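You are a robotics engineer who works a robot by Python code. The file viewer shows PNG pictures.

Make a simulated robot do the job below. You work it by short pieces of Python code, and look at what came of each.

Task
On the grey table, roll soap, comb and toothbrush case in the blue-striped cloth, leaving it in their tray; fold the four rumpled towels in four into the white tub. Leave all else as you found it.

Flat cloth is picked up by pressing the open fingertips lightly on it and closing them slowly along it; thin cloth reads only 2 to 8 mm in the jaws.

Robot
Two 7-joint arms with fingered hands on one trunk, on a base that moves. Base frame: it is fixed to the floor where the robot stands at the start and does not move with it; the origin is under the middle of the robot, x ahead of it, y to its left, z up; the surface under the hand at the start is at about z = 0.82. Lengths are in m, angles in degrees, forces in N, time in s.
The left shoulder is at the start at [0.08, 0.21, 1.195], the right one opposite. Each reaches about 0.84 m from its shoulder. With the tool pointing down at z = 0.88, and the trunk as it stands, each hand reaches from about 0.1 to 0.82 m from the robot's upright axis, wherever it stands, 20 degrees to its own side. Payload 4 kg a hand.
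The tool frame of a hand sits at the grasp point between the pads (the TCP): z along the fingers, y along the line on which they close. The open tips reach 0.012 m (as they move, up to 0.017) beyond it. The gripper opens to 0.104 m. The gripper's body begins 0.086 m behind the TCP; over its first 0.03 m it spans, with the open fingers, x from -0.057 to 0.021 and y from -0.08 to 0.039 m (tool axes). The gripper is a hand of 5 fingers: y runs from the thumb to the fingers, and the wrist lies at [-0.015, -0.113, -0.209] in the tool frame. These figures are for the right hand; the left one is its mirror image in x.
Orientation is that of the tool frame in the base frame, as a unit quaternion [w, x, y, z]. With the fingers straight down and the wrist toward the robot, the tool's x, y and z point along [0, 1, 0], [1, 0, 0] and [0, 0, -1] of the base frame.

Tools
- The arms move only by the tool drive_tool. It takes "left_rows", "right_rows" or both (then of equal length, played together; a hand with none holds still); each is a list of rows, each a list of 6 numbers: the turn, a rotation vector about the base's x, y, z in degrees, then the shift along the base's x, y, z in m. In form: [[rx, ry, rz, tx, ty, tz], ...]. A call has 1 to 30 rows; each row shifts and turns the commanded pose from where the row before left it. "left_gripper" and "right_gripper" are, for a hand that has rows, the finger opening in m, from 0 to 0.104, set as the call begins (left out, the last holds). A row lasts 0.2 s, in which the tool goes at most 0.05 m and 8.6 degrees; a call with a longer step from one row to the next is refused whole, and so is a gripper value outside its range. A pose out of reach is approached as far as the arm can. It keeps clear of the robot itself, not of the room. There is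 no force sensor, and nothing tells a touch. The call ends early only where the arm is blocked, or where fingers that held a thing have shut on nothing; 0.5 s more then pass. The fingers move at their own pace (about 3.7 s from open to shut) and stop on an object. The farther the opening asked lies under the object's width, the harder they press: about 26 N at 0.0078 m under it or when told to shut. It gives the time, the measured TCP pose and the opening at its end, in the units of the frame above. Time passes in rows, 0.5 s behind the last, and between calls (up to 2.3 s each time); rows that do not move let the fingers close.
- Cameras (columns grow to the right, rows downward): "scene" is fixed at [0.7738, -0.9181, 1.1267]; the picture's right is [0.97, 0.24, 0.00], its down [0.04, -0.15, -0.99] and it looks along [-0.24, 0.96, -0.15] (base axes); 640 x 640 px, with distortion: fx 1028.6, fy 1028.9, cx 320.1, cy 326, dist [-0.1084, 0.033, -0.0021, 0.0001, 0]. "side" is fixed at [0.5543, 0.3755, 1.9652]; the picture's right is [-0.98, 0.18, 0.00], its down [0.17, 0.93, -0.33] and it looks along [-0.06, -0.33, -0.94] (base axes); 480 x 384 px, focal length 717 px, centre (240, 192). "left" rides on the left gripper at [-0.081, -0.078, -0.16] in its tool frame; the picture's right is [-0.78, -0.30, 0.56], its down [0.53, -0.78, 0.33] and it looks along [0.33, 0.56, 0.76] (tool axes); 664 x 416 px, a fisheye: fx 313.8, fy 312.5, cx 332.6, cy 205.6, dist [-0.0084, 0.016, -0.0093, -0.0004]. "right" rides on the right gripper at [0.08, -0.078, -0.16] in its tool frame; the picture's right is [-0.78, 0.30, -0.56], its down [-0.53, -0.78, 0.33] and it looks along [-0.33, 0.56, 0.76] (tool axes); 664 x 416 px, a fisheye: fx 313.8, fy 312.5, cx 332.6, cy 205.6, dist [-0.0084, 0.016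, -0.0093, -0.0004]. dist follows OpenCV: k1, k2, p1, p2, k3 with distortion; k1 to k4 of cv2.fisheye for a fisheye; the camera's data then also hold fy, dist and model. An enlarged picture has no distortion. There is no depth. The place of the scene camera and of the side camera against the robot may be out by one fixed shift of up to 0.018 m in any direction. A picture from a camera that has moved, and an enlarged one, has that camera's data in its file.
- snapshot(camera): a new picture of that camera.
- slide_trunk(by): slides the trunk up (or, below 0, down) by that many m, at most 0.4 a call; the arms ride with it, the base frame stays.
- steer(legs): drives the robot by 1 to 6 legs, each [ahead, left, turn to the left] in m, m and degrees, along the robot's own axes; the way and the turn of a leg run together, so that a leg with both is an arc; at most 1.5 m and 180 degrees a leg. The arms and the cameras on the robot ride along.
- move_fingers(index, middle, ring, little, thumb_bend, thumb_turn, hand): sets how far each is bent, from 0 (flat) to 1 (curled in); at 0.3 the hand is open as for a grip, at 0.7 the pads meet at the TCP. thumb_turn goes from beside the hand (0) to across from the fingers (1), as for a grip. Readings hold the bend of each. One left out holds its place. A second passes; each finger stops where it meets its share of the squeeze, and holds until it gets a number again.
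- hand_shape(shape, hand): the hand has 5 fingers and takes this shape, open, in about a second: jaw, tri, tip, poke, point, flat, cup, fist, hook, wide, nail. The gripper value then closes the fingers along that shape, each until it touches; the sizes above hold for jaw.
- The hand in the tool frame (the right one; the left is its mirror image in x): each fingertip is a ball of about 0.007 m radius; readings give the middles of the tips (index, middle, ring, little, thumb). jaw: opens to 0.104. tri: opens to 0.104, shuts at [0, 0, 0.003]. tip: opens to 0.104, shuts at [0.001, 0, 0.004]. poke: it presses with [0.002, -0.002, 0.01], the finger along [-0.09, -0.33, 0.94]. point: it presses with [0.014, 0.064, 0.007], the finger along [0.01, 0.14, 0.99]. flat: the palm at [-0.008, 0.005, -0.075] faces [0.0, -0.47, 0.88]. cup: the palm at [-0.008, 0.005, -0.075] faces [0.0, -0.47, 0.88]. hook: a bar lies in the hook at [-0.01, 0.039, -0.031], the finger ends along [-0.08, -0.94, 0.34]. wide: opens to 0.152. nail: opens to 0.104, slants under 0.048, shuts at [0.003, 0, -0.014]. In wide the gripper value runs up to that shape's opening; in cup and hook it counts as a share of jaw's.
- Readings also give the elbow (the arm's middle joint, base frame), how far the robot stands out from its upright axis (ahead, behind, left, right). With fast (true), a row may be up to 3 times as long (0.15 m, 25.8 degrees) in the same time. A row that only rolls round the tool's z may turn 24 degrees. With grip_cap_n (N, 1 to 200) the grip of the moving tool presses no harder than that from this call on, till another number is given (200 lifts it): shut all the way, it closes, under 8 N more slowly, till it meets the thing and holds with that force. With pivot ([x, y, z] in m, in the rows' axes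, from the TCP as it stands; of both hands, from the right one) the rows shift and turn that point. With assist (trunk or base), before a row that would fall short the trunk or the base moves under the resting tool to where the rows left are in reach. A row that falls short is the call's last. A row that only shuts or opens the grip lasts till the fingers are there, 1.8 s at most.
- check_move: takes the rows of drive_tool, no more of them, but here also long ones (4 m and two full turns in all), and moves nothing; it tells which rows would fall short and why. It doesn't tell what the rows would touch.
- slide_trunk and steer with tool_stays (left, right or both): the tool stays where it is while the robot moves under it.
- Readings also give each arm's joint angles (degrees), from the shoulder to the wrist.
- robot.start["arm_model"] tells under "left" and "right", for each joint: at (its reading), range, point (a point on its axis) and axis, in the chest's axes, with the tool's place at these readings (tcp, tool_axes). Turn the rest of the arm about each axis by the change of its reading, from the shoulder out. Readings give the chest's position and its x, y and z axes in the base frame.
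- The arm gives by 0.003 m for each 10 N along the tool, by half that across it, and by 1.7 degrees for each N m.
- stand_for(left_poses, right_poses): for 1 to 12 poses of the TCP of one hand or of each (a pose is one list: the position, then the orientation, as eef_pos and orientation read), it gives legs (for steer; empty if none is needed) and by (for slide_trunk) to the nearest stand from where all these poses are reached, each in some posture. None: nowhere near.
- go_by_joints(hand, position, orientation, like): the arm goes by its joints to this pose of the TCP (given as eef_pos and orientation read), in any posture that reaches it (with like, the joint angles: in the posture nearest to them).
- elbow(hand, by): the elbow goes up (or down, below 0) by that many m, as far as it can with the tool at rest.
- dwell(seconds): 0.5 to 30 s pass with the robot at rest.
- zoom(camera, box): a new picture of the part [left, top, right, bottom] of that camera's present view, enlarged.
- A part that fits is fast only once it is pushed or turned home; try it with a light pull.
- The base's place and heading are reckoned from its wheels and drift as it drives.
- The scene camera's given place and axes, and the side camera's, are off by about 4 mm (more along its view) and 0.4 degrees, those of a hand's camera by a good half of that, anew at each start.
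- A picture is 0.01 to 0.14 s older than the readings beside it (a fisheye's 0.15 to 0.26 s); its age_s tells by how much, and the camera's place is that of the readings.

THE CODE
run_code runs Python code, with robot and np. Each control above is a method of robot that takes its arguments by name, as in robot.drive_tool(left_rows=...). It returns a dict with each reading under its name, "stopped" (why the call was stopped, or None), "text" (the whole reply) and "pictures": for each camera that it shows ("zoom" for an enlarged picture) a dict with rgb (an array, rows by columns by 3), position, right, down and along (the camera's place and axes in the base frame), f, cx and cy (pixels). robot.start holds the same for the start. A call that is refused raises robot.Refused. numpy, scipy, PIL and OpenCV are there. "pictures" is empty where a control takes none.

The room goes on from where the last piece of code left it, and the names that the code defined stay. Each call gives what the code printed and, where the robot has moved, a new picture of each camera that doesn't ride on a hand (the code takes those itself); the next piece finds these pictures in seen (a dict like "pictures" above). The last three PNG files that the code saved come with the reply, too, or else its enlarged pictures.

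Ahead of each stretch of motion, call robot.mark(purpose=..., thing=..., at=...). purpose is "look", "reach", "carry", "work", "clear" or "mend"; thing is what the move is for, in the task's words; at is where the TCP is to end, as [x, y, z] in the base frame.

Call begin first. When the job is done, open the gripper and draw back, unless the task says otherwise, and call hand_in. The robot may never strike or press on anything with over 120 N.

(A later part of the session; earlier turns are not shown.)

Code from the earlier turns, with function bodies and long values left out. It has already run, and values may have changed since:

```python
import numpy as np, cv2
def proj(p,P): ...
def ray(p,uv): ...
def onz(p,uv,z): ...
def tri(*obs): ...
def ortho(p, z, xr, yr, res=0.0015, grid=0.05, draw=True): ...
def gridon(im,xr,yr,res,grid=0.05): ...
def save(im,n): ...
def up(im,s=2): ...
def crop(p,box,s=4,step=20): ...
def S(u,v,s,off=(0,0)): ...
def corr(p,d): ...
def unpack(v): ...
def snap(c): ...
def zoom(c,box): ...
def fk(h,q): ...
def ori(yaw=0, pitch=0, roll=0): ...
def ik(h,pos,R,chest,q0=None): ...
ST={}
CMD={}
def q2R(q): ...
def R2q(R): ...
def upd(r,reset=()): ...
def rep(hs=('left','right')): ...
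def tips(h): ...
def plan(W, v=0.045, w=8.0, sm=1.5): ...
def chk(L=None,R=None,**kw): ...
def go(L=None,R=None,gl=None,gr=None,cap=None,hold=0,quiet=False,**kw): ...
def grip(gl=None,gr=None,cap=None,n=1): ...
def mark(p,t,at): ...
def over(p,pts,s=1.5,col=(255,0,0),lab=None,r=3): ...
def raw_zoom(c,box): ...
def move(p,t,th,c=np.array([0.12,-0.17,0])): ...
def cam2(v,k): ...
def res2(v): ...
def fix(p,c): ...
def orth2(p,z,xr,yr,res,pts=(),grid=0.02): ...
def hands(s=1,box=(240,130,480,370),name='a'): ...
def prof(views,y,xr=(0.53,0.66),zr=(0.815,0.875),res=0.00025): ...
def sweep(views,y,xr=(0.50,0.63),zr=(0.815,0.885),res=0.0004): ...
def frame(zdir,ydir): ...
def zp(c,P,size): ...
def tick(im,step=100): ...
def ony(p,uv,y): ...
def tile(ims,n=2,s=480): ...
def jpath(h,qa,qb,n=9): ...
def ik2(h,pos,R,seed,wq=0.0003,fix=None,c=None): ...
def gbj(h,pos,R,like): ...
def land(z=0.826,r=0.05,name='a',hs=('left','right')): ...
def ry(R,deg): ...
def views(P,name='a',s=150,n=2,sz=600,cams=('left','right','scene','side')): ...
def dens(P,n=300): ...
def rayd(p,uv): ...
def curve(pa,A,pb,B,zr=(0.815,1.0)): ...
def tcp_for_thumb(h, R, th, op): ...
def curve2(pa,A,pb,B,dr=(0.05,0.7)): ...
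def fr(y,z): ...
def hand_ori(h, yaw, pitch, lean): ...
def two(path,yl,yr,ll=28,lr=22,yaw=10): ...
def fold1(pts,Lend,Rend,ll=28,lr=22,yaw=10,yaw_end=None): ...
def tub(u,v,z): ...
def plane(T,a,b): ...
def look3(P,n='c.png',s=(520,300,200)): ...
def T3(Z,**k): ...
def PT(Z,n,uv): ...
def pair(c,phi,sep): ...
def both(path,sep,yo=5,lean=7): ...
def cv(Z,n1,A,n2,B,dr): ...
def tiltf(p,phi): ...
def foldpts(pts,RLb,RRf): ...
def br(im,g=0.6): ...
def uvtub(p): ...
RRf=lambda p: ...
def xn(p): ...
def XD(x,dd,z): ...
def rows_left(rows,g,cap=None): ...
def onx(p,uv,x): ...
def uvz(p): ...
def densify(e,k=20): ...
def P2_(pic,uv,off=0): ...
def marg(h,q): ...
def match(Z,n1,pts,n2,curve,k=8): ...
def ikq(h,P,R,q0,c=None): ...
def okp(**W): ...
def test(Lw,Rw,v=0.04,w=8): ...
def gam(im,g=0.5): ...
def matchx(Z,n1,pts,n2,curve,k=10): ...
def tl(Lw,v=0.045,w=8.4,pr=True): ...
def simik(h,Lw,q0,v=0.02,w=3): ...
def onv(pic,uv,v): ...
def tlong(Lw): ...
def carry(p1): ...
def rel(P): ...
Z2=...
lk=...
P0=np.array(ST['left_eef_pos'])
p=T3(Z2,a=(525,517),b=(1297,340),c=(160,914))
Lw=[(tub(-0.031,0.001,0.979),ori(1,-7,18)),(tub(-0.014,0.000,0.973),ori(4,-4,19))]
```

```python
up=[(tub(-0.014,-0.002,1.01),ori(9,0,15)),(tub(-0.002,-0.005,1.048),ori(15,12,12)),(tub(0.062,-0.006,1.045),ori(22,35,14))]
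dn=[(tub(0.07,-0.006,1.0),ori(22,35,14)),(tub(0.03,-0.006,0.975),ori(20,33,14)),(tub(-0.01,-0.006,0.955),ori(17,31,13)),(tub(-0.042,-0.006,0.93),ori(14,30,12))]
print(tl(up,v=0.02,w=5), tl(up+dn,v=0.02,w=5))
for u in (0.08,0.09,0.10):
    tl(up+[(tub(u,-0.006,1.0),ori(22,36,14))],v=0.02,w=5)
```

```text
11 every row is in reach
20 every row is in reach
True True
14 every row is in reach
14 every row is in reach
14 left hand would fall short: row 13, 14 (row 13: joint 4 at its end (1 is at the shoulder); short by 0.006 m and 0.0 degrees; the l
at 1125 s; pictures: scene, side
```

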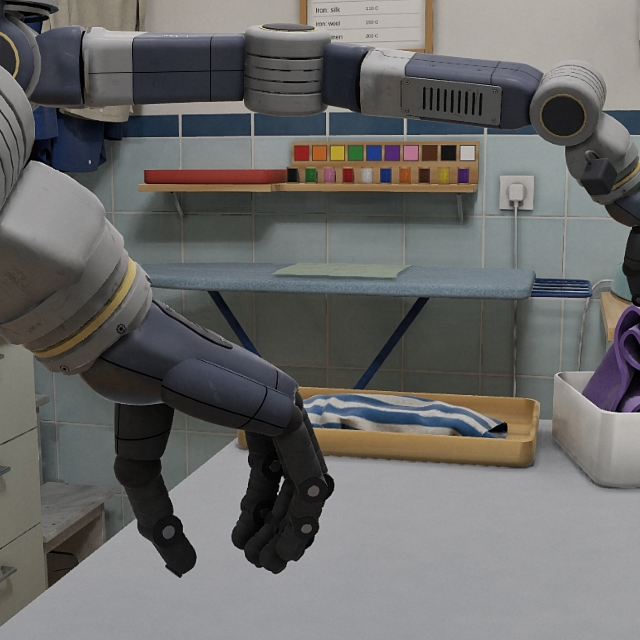

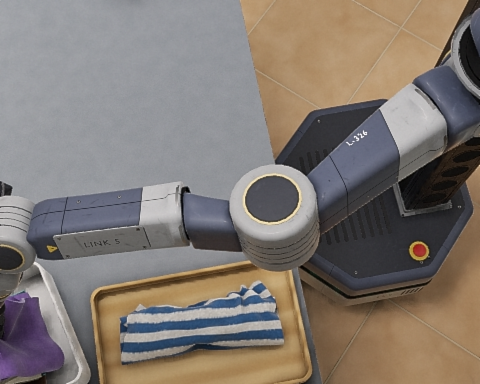

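```python
cp=np.array([0.08,-0.078,-0.16]); cr=np.array([-0.78,0.30,-0.56]); cd=np.array([-0.53,-0.78,0.33]); ca=np.array([-0.33,0.56,0.76])
def rview(P,R,X):
    c=np.array(P)+R.apply(cp); v=R.inv().apply(np.array(X)-c); x,y,z=v@cr,v@cd,v@ca
    th=np.arctan2(np.hypot(x,y),z); s=313*th/np.hypot(x,y); return c.round(3),round(332+x*s),round(205+y*s),round(np.linalg.norm(v),2)
print(rview(*CMD['right'],tub(0,0,0.9)))
for P,a in [((0.72,-0.27,0.98),(42,28,6)),((0.76,-0.22,0.98),(55,28,6)),((0.80,-0.18,0.98),(65,30,6)),((0.78,-0.2,0.96),(60,35,6))]:
    R=hand_ori('right',*a); print(P,a,rview(P,R,tub(0.05,-0.05,0.9)),rview(P,R,tub(0.06,0,1.05))[1:], 'wrist',(np.array(P)+R.apply([-0.015,-0.113,-0.209])).round(2))
    print(test(up,[(P,R)]))
```

```text
(array([ 0.499, -0.465,  1.095]), 289, -43, np.float64(0.77))
(0.72, -0.27, 0.98) (42, 28, 6) (array([ 0.568, -0.322,  1.091]), 251, 98, np.float64(0.62)) (277, 22, np.float64(0.63)) wrist [ 0.6  -0.43  1.11]
Traceback (most recent call last):
  File "code499", line 9, in <module>
    print(test(up,[(P,R)]))
          ~~~~^^^^^^^^^^^^
  File "code413", line 2, in test
    rows,ps=plan({'left':Lw,'right':Rw},v=v,w=w); ds=[float(np.linalg.norm(a[0]-b[0])) for a,b in zip(ps['left'],ps['right'])]
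            ~~~~^^^^^^^^^^^^^^^^^^^^^^^^^^^^^^^^
  File "code11", line 21, in plan
    assert len(l)==n; k=[CMD[h]]
           ^^^^^^^^^
AssertionError
at 1125 s; pictures: none, as the robot has not moved
```

```python
for P,a in [((0.76,-0.22,0.98),(55,28,6)),((0.80,-0.18,0.98),(65,30,6)),((0.78,-0.2,0.96),(60,35,6))]:
    R=hand_ori('right',*a); print(P,a,rview(P,R,tub(0.05,-0.05,0.9)),rview(P,R,tub(0.06,0,1.05))[1:], 'wrist',(np.array(P)+R.apply([-0.015,-0.113,-0.209])).round(2))
    P0r=CMD['right'][0]; a0=np.array([42,5,6.])
    Rw=[(P0r+(np.array(P)-P0r)*f,hand_ori('right',*(a0+(np.array(a)-a0)*f))) for f in (0.25,0.55,1)]
    print(test(up,Rw))
```

```text
(0.76, -0.22, 0.98) (55, 28, 6) (array([ 0.624, -0.305,  1.091]), 290, 129, np.float64(0.58)) (322, 50, np.float64(0.59)) wrist [ 0.68 -0.4   1.11]
9 0.448 0.673 every row is in reach
True
(0.8, -0.18, 0.98) (65, 30, 6) (array([ 0.679, -0.291,  1.086]), 306, 159, np.float64(0.54)) (344, 76, np.float64(0.55)) wrist [ 0.75 -0.38  1.1 ]
10 0.396 0.673 every row is in reach
True
(0.78, -0.2, 0.96) (60, 35, 6) (array([ 0.646, -0.307,  1.052]), 293, 154, np.float64(0.56)) (326, 74, np.float64(0.58)) wrist [ 0.71 -0.4   1.06]
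10 0.426 0.673 every row is in reach
True
at 1125 s; pictures: scene, side
```

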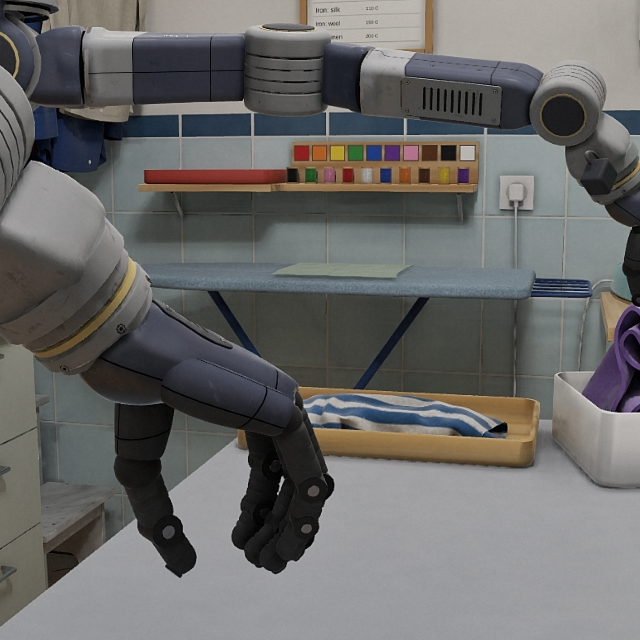

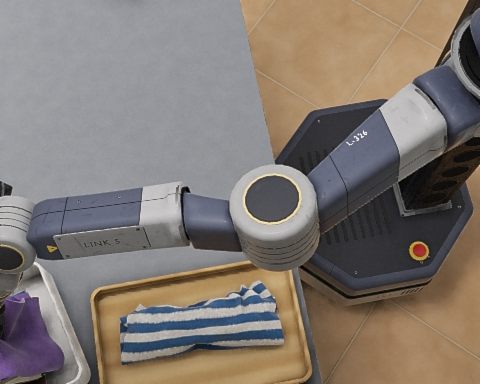

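```python
P,a=(0.80,-0.18,0.98),(65,30,6)
P0r=CMD['right'][0]; a0=np.array([42,5,6.])
Rw=[(P0r+(np.array(P)-P0r)*f,hand_ori('right',*(a0+(np.array(a)-a0)*f))) for f in (0.25,0.55,1)]
mark('mend','purple towel',up[-1][0])
go(L=up,R=Rw,v=0.03,w=4.5)
t=tips('left'); print(np.linalg.norm(t[0]-t[4]))
def lk(u=0.05,z=0.95):
    global Z2
    za=zp('left',tub(u,-0.06,z-0.04),130); zb=zp('left',tub(u,0,z),260); zc=zp('side',tub(-0.06,0,0.92),150); zd=zp('right',tub(u-0.02,-0.03,z),130)
    save(tile([gam(za['rgb'],0.8),gam(zb['rgb'],0.8),gam(zc['rgb'],0.7),gam(zd['rgb'],0.8)],2,700),'d.png'); Z2=(za,zb,zc,zd)
lk(0.07,0.97)
```

```text
left [0.9435 0.183  1.047 ] err mm [-0.9 -0.3  2. ] deg [-0.3  0.1 -0.4] open 0.0039 q [18, 90, -119, 34, 34, -44, 83] elb [0.479, 0.151, 1.241]
right [ 0.8004 -0.1802  0.9804] err mm [ 0.4 -0.2  0.4] deg [ 0.5  0.7 -0.5] open 0.0241 q [17, 70, -70, 35, 129, -55, -74] elb [0.461, -0.478, 1.121]
0.01823485673099742
at 1129 s; pictures: scene, side, d.png
```

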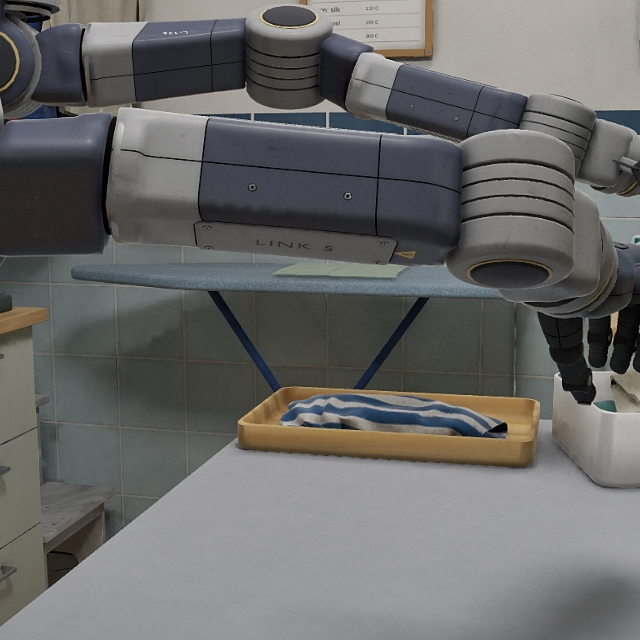

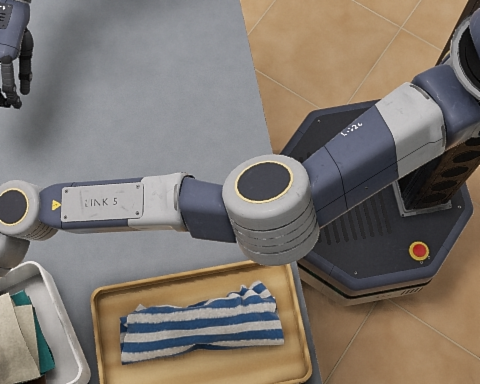

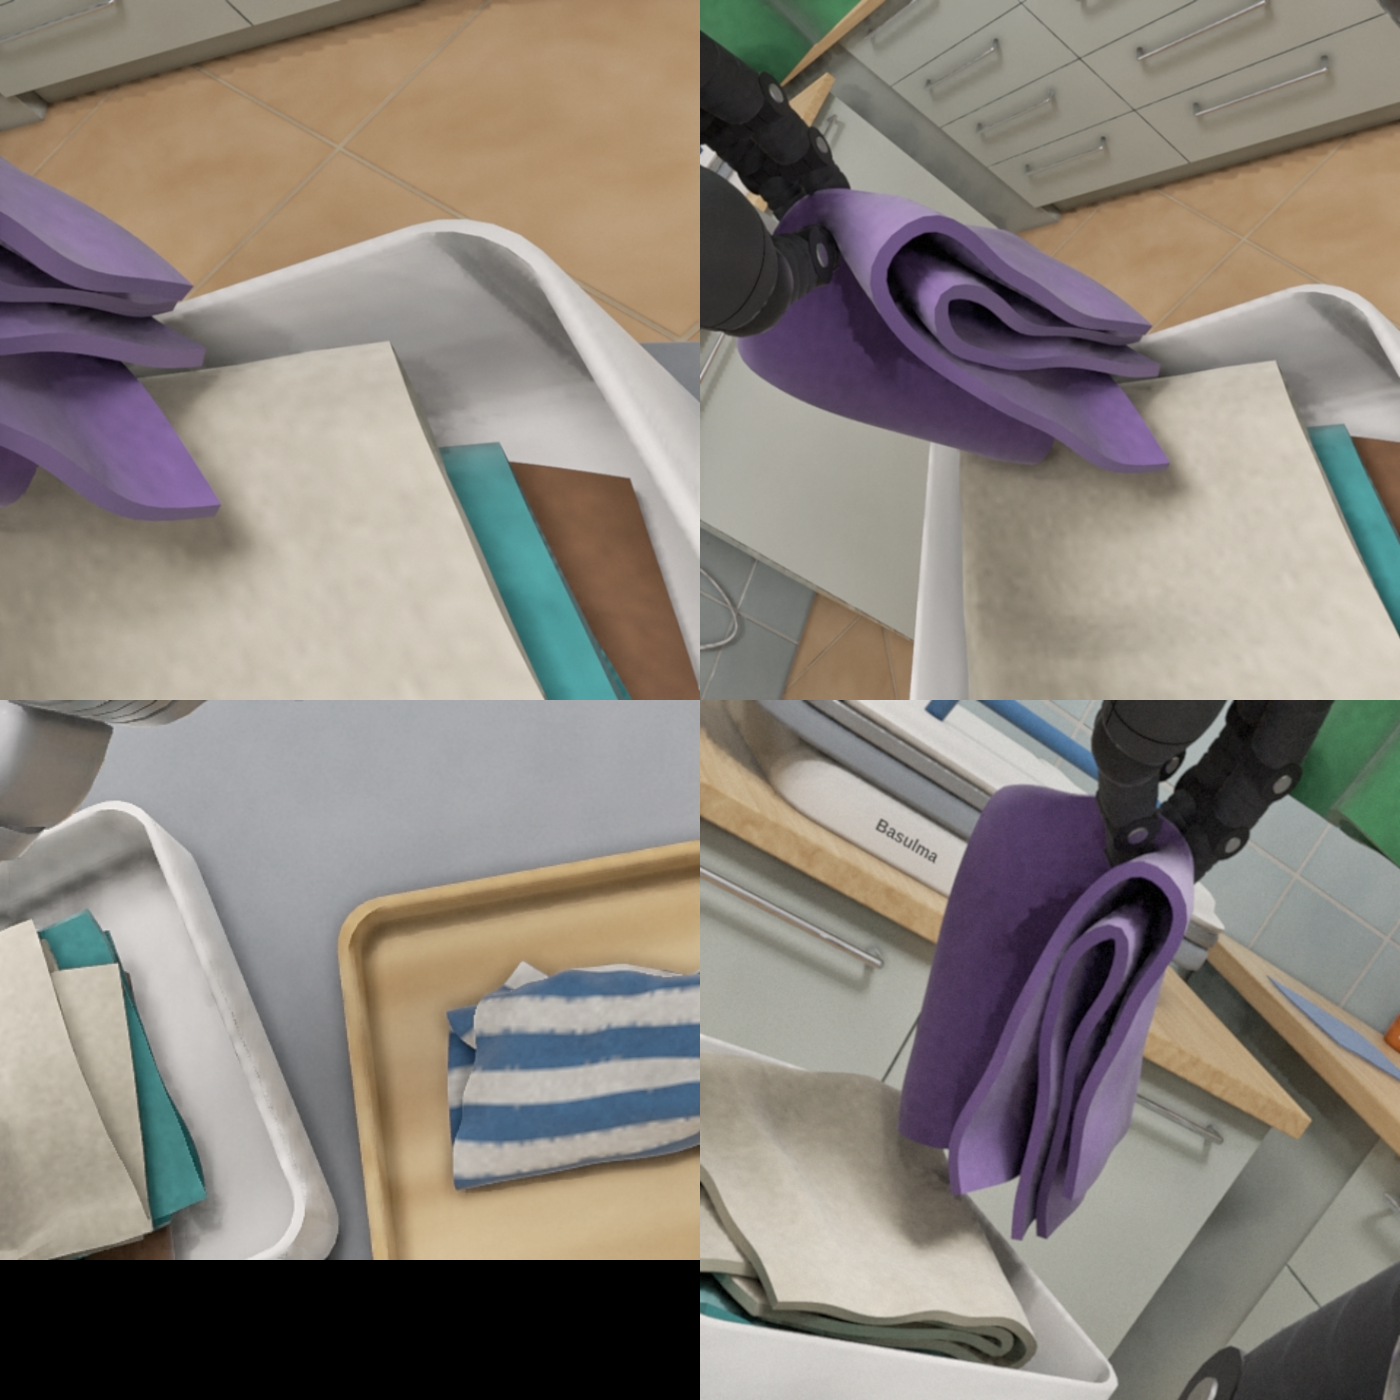

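```python
print(uvz(ST['left_eef_pos']))
for nm,k in [('to',dict(a=(218,510),d=(958,1194))),('3rd',dict(a=(203,358),d=(1018,1239))),('2nd',dict(a=(178,305),d=(1043,1236))),('fo',dict(a=(191,287),d=(1072,1200))),('tspine',dict(b=(1040,462),d=(903,1130))),('outer fold',dict(b=(897,232),d=(1143,872))),('inner fold',dict(b=(950,297),d=(1112,930))),('cream far right',dict(a=(390,343),d=(1030,1330))),('cream nr',dict(c=(33,920),d=(777,1302)))]:
    p=T3(Z2,**k); print(nm,uvz(p))
```

```text
(0.061, -0.006, 1.047)
[0.9249 0.1477 0.9217] [0.0004 0.0004]
to (0.034, -0.035, 0.922)
[0.9617 0.1593 0.9104] [0.0001 0.0001]
3rd (0.073, -0.034, 0.91)
[0.9732 0.164  0.9135] [0.0002 0.0002]
2nd (0.085, -0.032, 0.914)
[0.9627 0.1446 0.9376] [0.0002 0.0002]
fo (0.07, -0.048, 0.938)
[0.9225 0.2012 0.9157] [0.0016 0.0016]
tspine (0.045, 0.017, 0.916)
[0.9233 0.1423 1.0437] [0.0052 0.0052]
outer fold (0.031, -0.04, 1.044)
[0.9197 0.1399 1.0241] [0.002 0.002]
inner fold (0.027, -0.041, 1.024)
[0.9727 0.1317 0.8906] [0.0026 0.0026]
cream far right (0.076, -0.063, 0.891)
[0.864  0.0966 0.8861] [0.0013 0.0013]
cream nr (-0.038, -0.069, 0.886)
at 1129 s; pictures: none, as the robot has not moved
```

```python
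Lw=[(tub(0.082,-0.016,1.034),ori(22,35,10)),(tub(0.073,-0.016,1.010),ori(21,35,11)),(tub(0.048,-0.015,0.992),ori(20,34,12))]
if tl(Lw,v=0.01,w=4):
    mark('carry','purple towel',tub(-0.045,-0.01,0.93))
    go(L=Lw,v=0.01,w=4)
    lk(0.05,0.94)
```

```text
10 every row is in reach
left [0.933  0.17   0.9943] err mm [-0.2 -0.9  2.3] deg [-0.7  0.2 -0.1] open 0.0039 q [19, 87, -122, 37, 29, -41, 91] elb [0.477, 0.156, 1.223]
at 1132 s; pictures: scene, side, d.png
```

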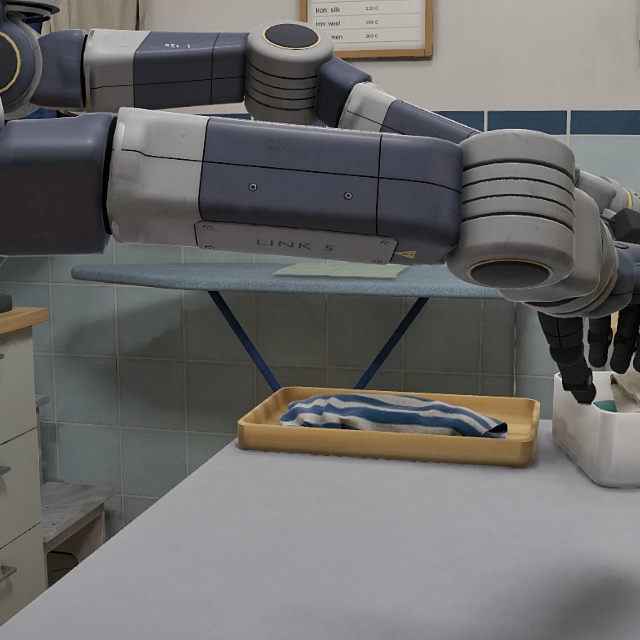

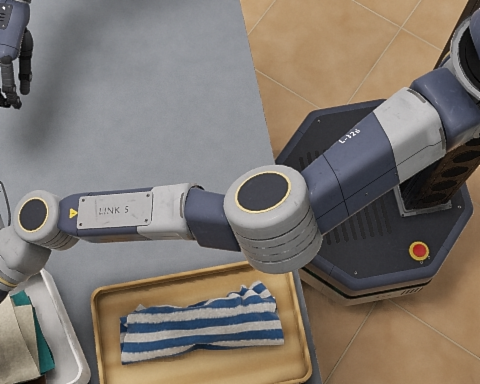

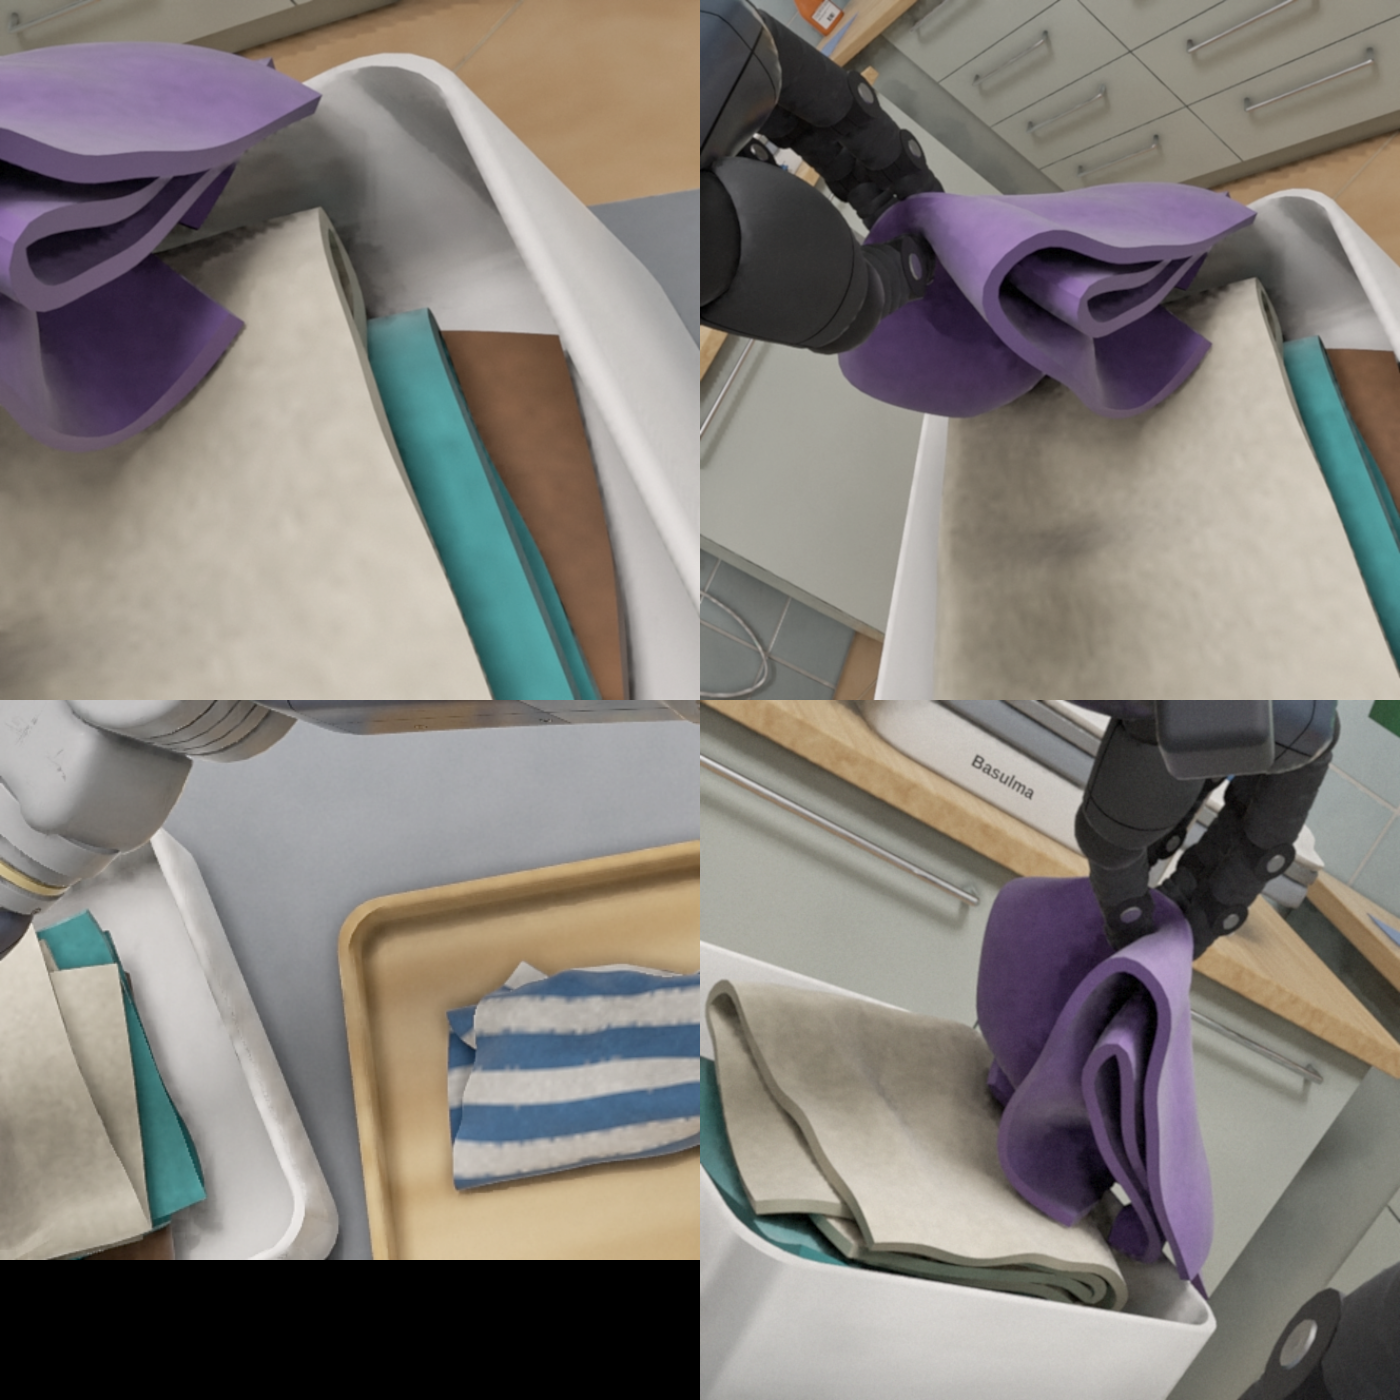

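```python
print(uvz(T3(Z2,a=(243,325),d=(1070,1226))), uvz(T3(Z2,a=(321,97),d=(1190,1278))), uvz(T3(Z2,a=(272,62),d=(1205,1295))), uvz(T3(Z2,a=(192,228),d=(1115,1250))))
zd=zp('right',tub(0.07,-0.03,0.905),70); zb=zp('left',tub(0.08,-0.035,0.90),80); ze=zp('left',tub(0.05,0.03,0.91),110); zf=zp('right',tub(0.05,0.03,0.91),60)
save(tile([gam(zd['rgb'],0.55),gam(zb['rgb'],0.55),gam(zf['rgb'],0.55),gam(ze['rgb'],0.55)],2,700),'e.png')
```

```text
[0.9442 0.1386 0.8963] [0.0004 0.0004]
[0.9867 0.1206 0.9024] [0.0004 0.0004]
[1.0117 0.1399 0.8894] [0.0007 0.0007]
[0.9783 0.1606 0.8838] [0.0011 0.0011]
(0.05, -0.049, 0.896) (0.087, -0.077, 0.902) (0.116, -0.065, 0.889) (0.089, -0.037, 0.884)
at 1132 s; pictures: e.png
```

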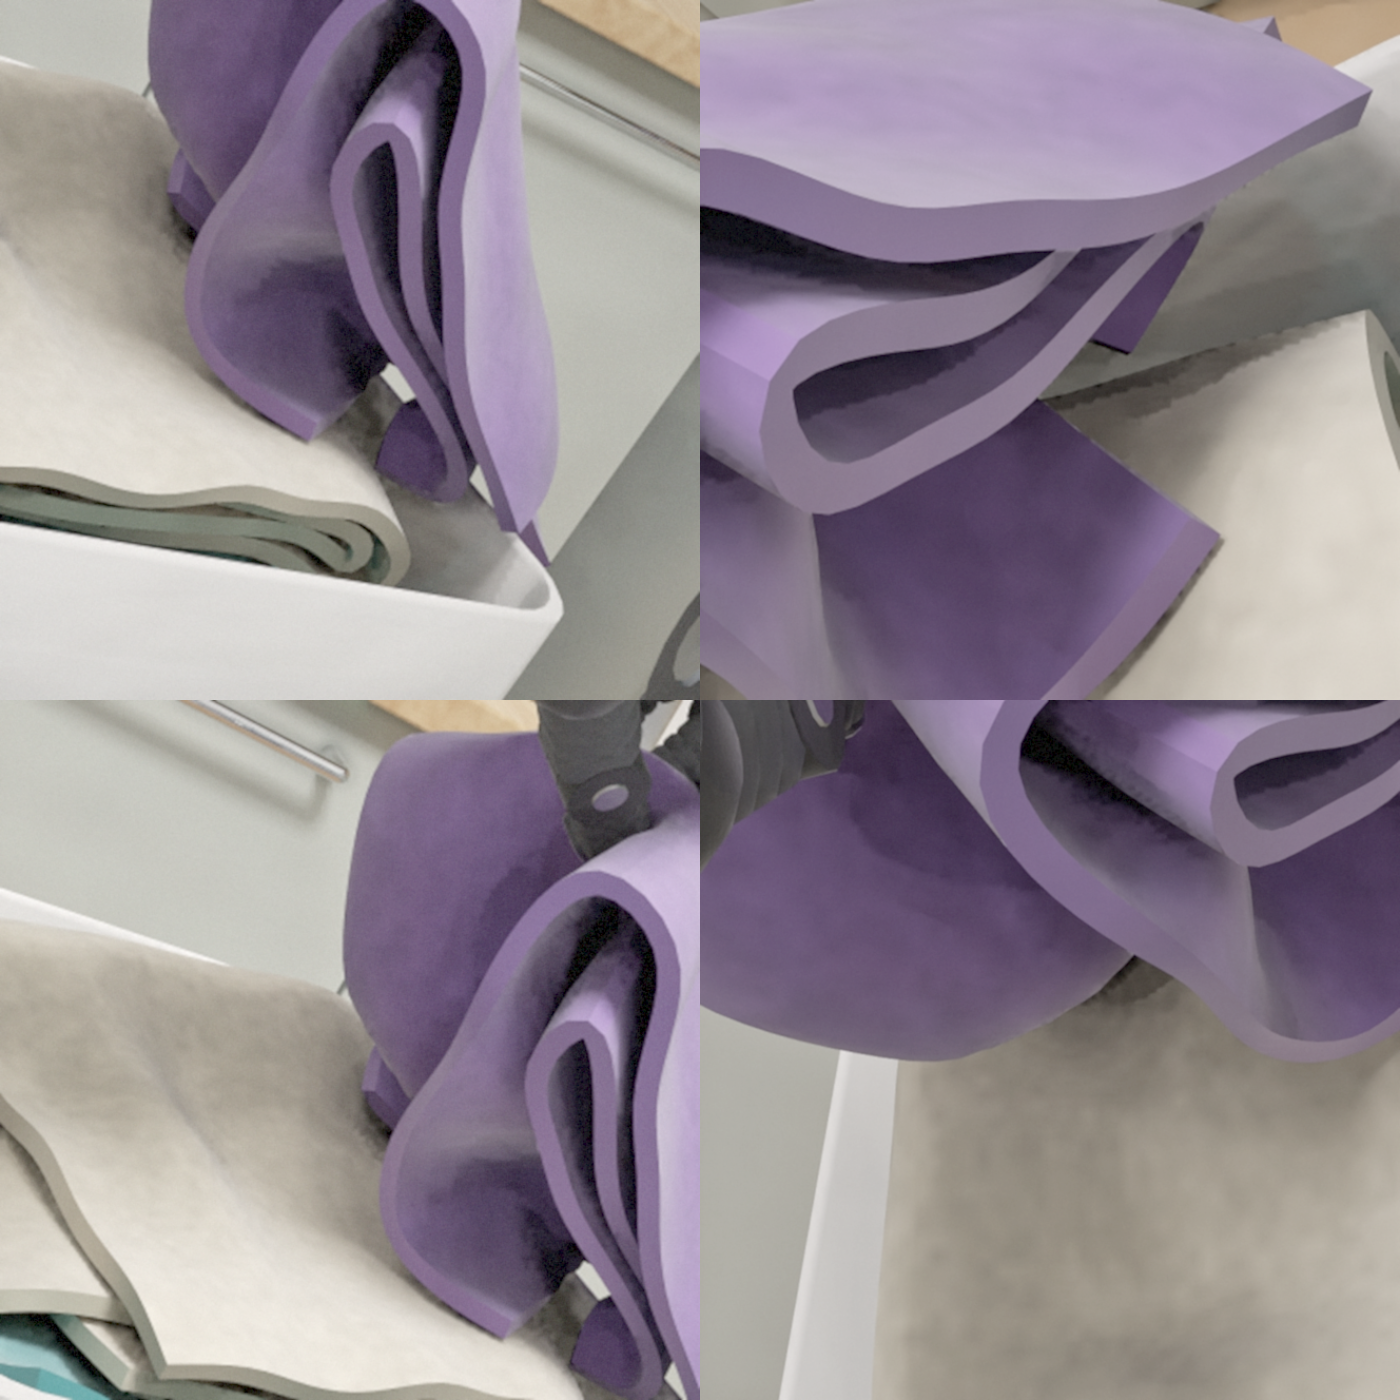

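```python
Lw=[(tub(0.025,-0.014,1.008),ori(19,34,12)),(tub(0.002,-0.013,1.004),ori(18,34,13))]
if tl(Lw,v=0.01,w=4):
    go(L=Lw,v=0.009,w=4)
    def lk(u=0.05,z=0.94):
        global Z2
        za=zp('left',tub(u,-0.05,z-0.04),130); zb=zp('left',tub(u-0.02,0,z),260); zc=zp('side',tub(-0.06,0,0.92),150); zd=zp('right',tub(u-0.02,-0.03,z-0.01),100)
        save(tile([gam(za['rgb'],0.65),gam(zb['rgb'],0.7),gam(zc['rgb'],0.7),gam(zd['rgb'],0.6)],2,700),'d.png'); Z2=(za,zb,zc,zd)
    lk(0.06,0.94)
```

```text
7 every row is in reach
left [0.8874 0.1598 1.0058] err mm [-0.9 -1.2  1.8] deg [-0.4  0.4 -0.3] open 0.0039 q [27, 93, -124, 57, 25, -49, 98] elb [0.458, 0.192, 1.256]
at 1134 s; pictures: scene, side, d.png
```

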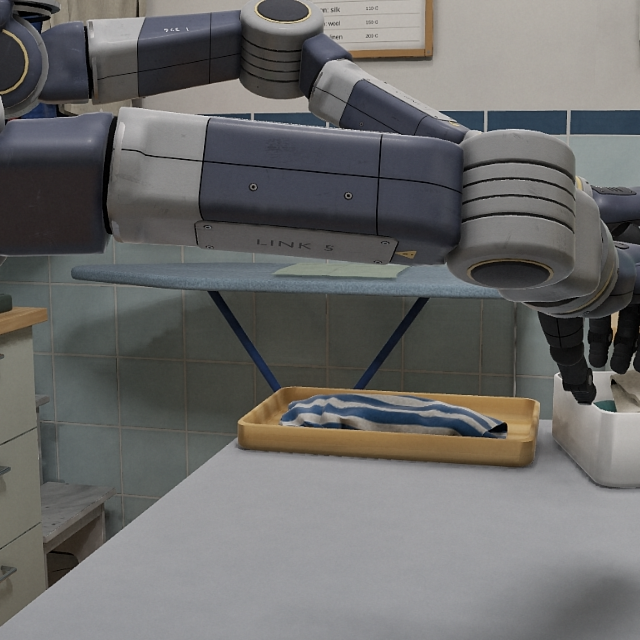

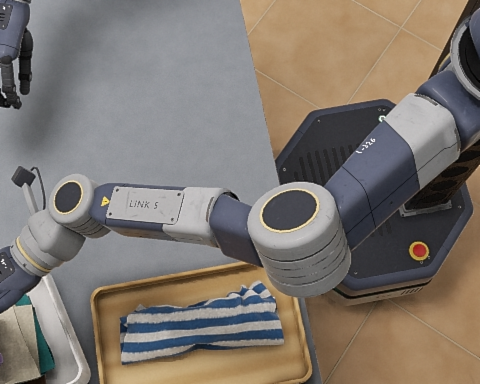

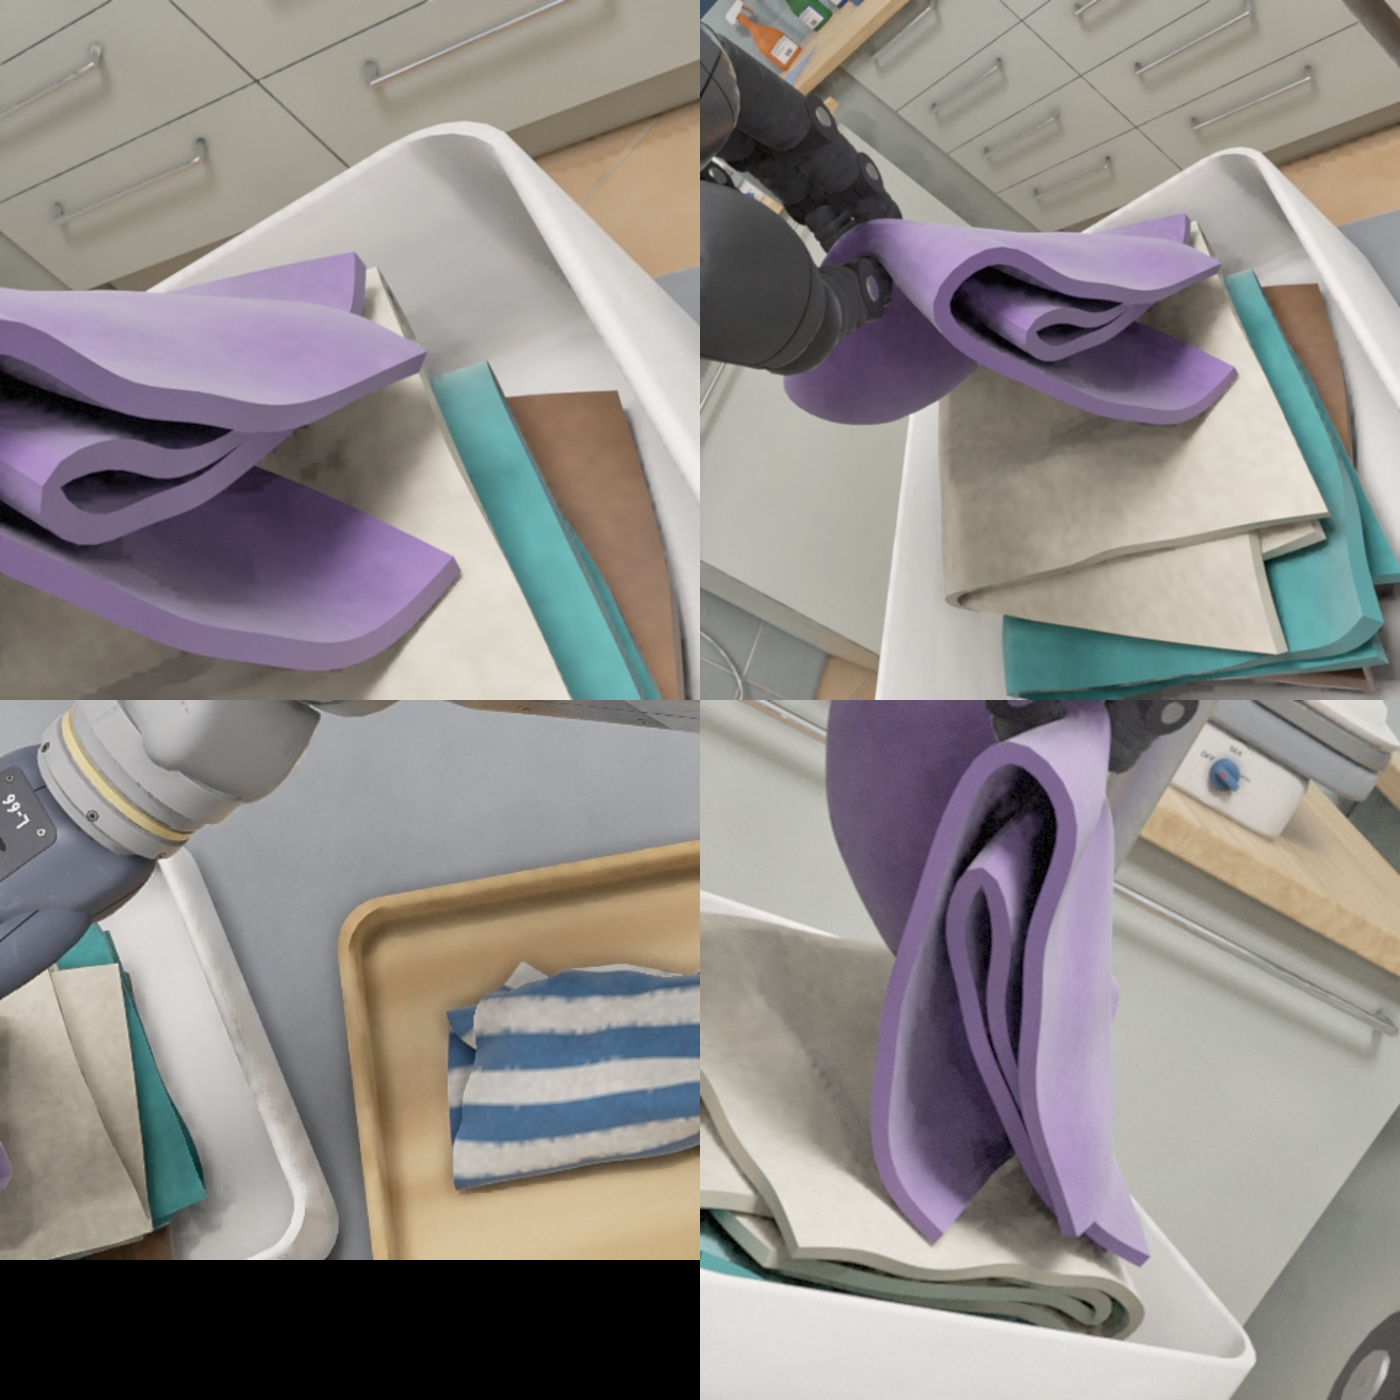

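```python
print(uvz(ST['left_eef_pos']))
for nm,k in [('bottom',dict(a=(458,565),d=(938,1240))),('2nd',dict(a=(358,258),d=(1145,1262))),('top',dict(a=(424,360),d=(1075,1235))),('outer fold',dict(b=(970,258),d=(1012,752))),('inner fold',dict(b=(1030,335),d=(978,875)))]:
    p=T3(Z2,**k); print(nm,uvz(p))
t=tips('left'); print(np.linalg.norm(t[0]-t[4]),np.linalg.norm(t[1]-t[4]))
zd=zp('right',tub(0.05,-0.05,0.90),50); zb=zp('left',tub(0.055,-0.035,0.90),70)
save(tile([gam(zd['rgb'],0.55),gam(zb['rgb'],0.55)],2,700),'e.png')
```

```text
(0.001, -0.014, 1.006)
[0.9032 0.1165 0.8906] [0.0002 0.0002]
bottom (0.005, -0.06, 0.891)
[0.9648 0.1276 0.8999] [0.0002 0.0002]
2nd (0.067, -0.065, 0.9)
[0.9312 0.1109 0.9072] [0.0008 0.0008]
top (0.03, -0.072, 0.907)
[0.8582 0.105  1.0075] [0.0051 0.0051]
outer fold (-0.042, -0.059, 1.008)
[0.8674 0.1201 0.975 ] [0.0001 0.0001]
inner fold (-0.029, -0.047, 0.975)
0.020471687766278616 0.018513508581573686
at 1134 s; pictures: e.png
```

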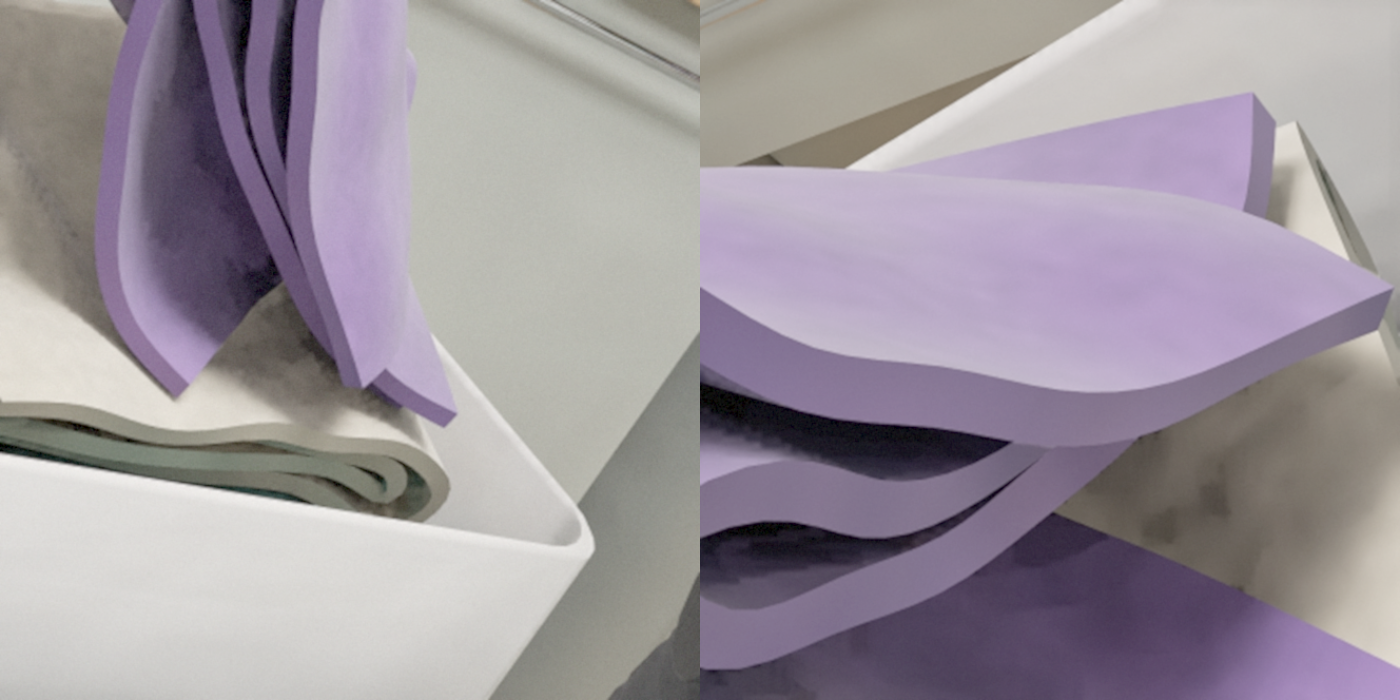

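```python
Lw=[(tub(0.022,-0.014,1.040),ori(19,36,13)),(tub(0.06,-0.018,1.050),ori(20,40,14)),(tub(0.088,-0.02,1.042),ori(20,42,15))]
nx=[(tub(0.088,-0.02,1.005),ori(20,42,16))]
if tl(Lw+nx,v=0.015,w=4):
    mark('mend','purple towel',Lw[-1][0])
    go(L=Lw,v=0.015,w=4)
    lk(0.09,0.96)
```

```text
12 every row is in reach
left [0.9733 0.1756 1.0444] err mm [ 0.1 -0.9  2.4] deg [-0.6  0.2 -0. ] open 0.0036 q [10, 85, -121, 20, 26, -38, 90] elb [0.49, 0.114, 1.212]
at 1137 s; pictures: scene, side, d.png
```

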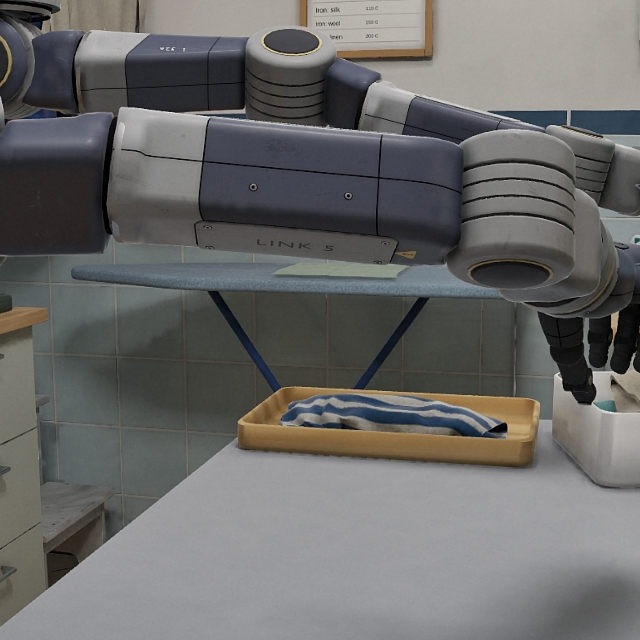

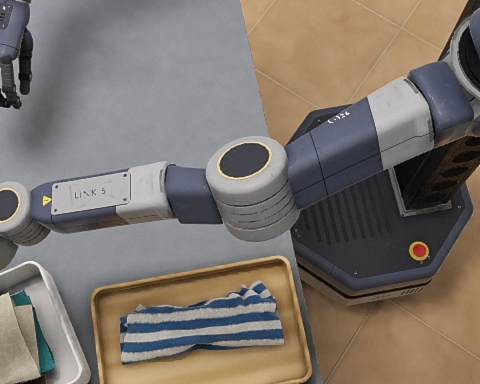

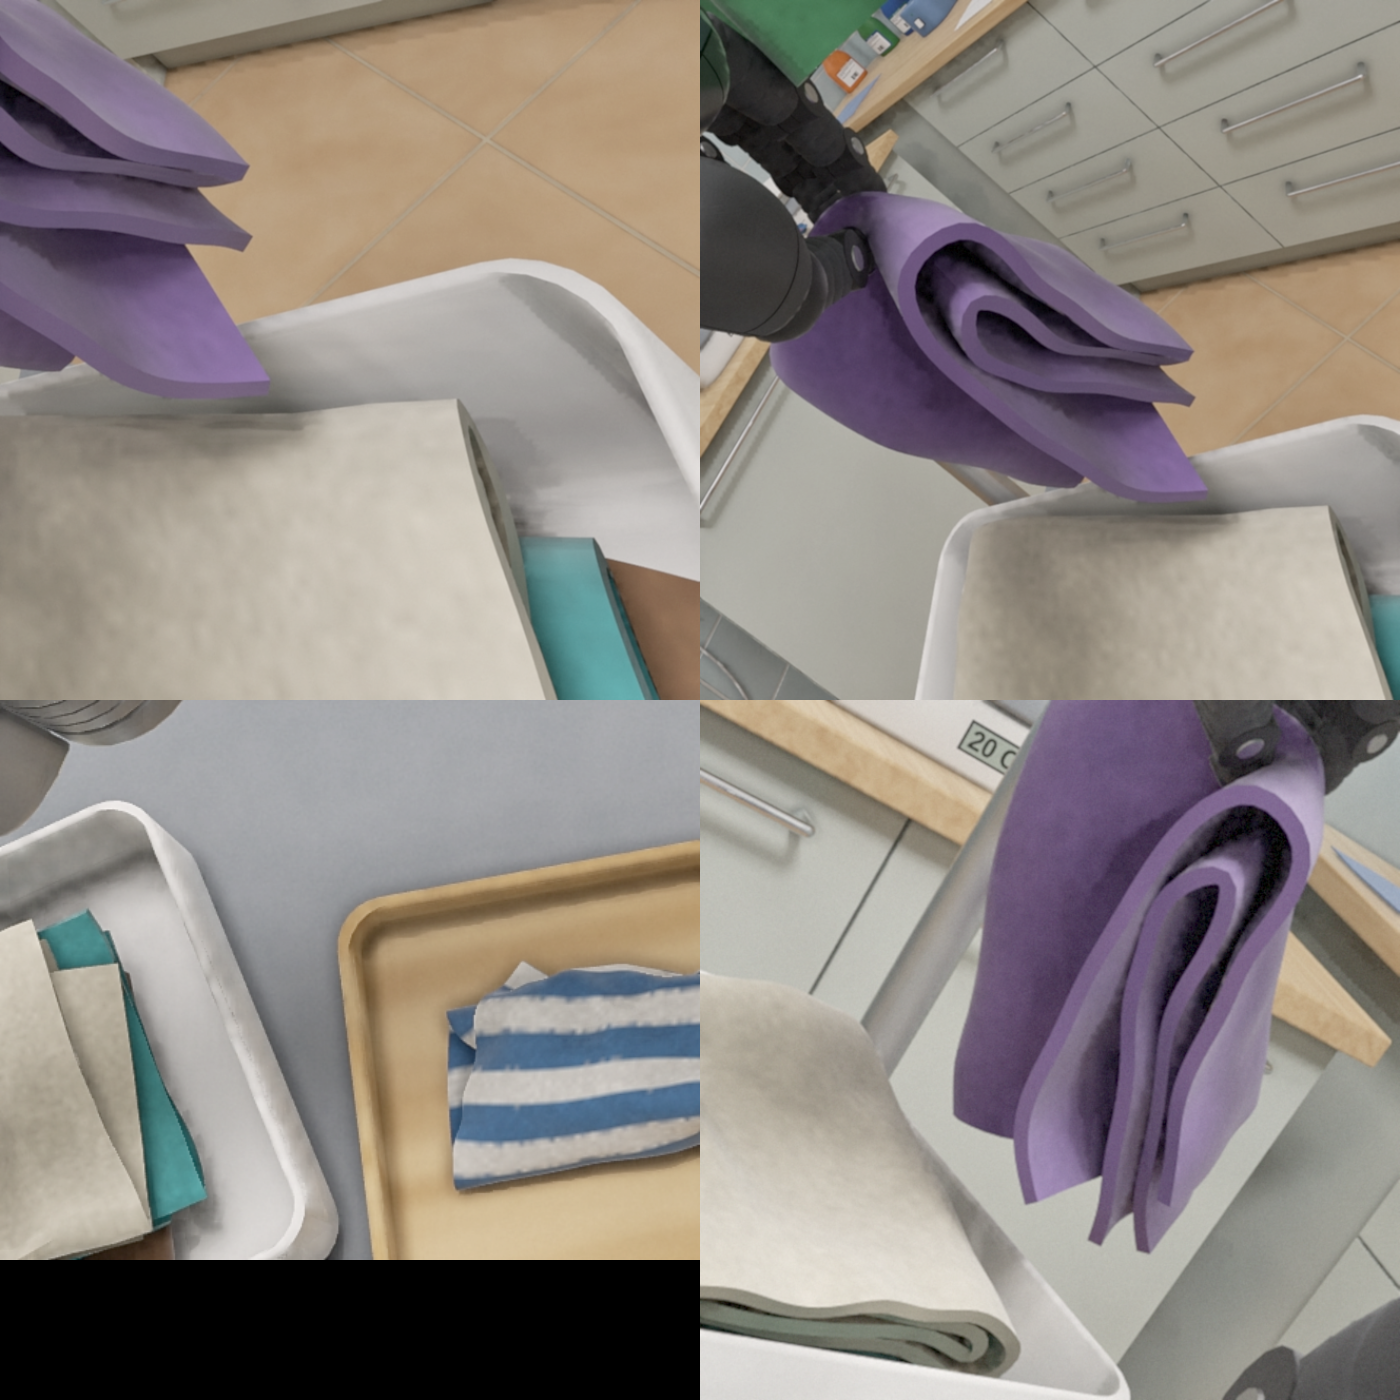

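```python
print(uvz(ST['left_eef_pos']))
for nm,k in [('bottom',dict(a=(268,385),d=(1033,1201))),('3rd',dict(a=(247,243),d=(1096,1243))),('2nd',dict(a=(235,180),d=(1143,1251))),('top',dict(a=(247,170),d=(1165,1203))),('tspine',dict(b=(1078,483),d=(955,1113))),('outer fold',dict(b=(935,235),d=(1257,795))),('inner fold',dict(b=(975,305),d=(1215,878)))]:
    p=T3(Z2,**k); print(nm,uvz(p))
t=tips('left'); print(np.linalg.norm(t[0]-t[4]),np.linalg.norm(t[1]-t[4]))
```

```text
(0.088, -0.021, 1.044)
[0.9611 0.1449 0.9207] [0.0011 0.0011]
bottom (0.068, -0.047, 0.921)
[0.9969 0.161  0.9102] [0.0011 0.0011]
3rd (0.107, -0.041, 0.91)
[1.0128 0.1638 0.9124] [0.0022 0.0022]
2nd (0.123, -0.042, 0.912)
[0.9959 0.1427 0.9357] [0.0008 0.0008]
top (0.101, -0.058, 0.936)
[0.9626 0.2012 0.9138] [0.0018 0.0018]
tspine (0.084, 0.007, 0.914)
[0.9491 0.1298 1.0399] [0.0052 0.0052]
outer fold (0.053, -0.059, 1.04)
[0.9536 0.1405 1.0166] [0.0009 0.0009]
inner fold (0.06, -0.05, 1.017)
0.020471687766278675 0.020052181926164588
at 1137 s; pictures: none, as the robot has not moved
```

```python
Lw=[(tub(0.087,-0.023,1.027),ori(20,42,15)),(tub(0.074,-0.023,1.011),ori(20,41,16)),(tub(0.05,-0.021,0.993),ori(19,39,15)),(tub(0.022,-0.018,0.972),ori(18,37,14))]
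if tl(Lw,v=0.01,w=4):
    mark('carry','purple towel',tub(-0.04,-0.012,0.93))
    go(L=Lw,v=0.009,w=4)
    lk(0.06,0.94)
```

```text
12 every row is in reach
left [0.9084 0.1607 0.9741] err mm [-0.5 -0.6  2.1] deg [-0.1  0.2 -0.1] open 0.0036 q [22, 85, -122, 46, 17, -48, 101] elb [0.47, 0.172, 1.214]
at 1140 s; pictures: scene, side, d.png
```

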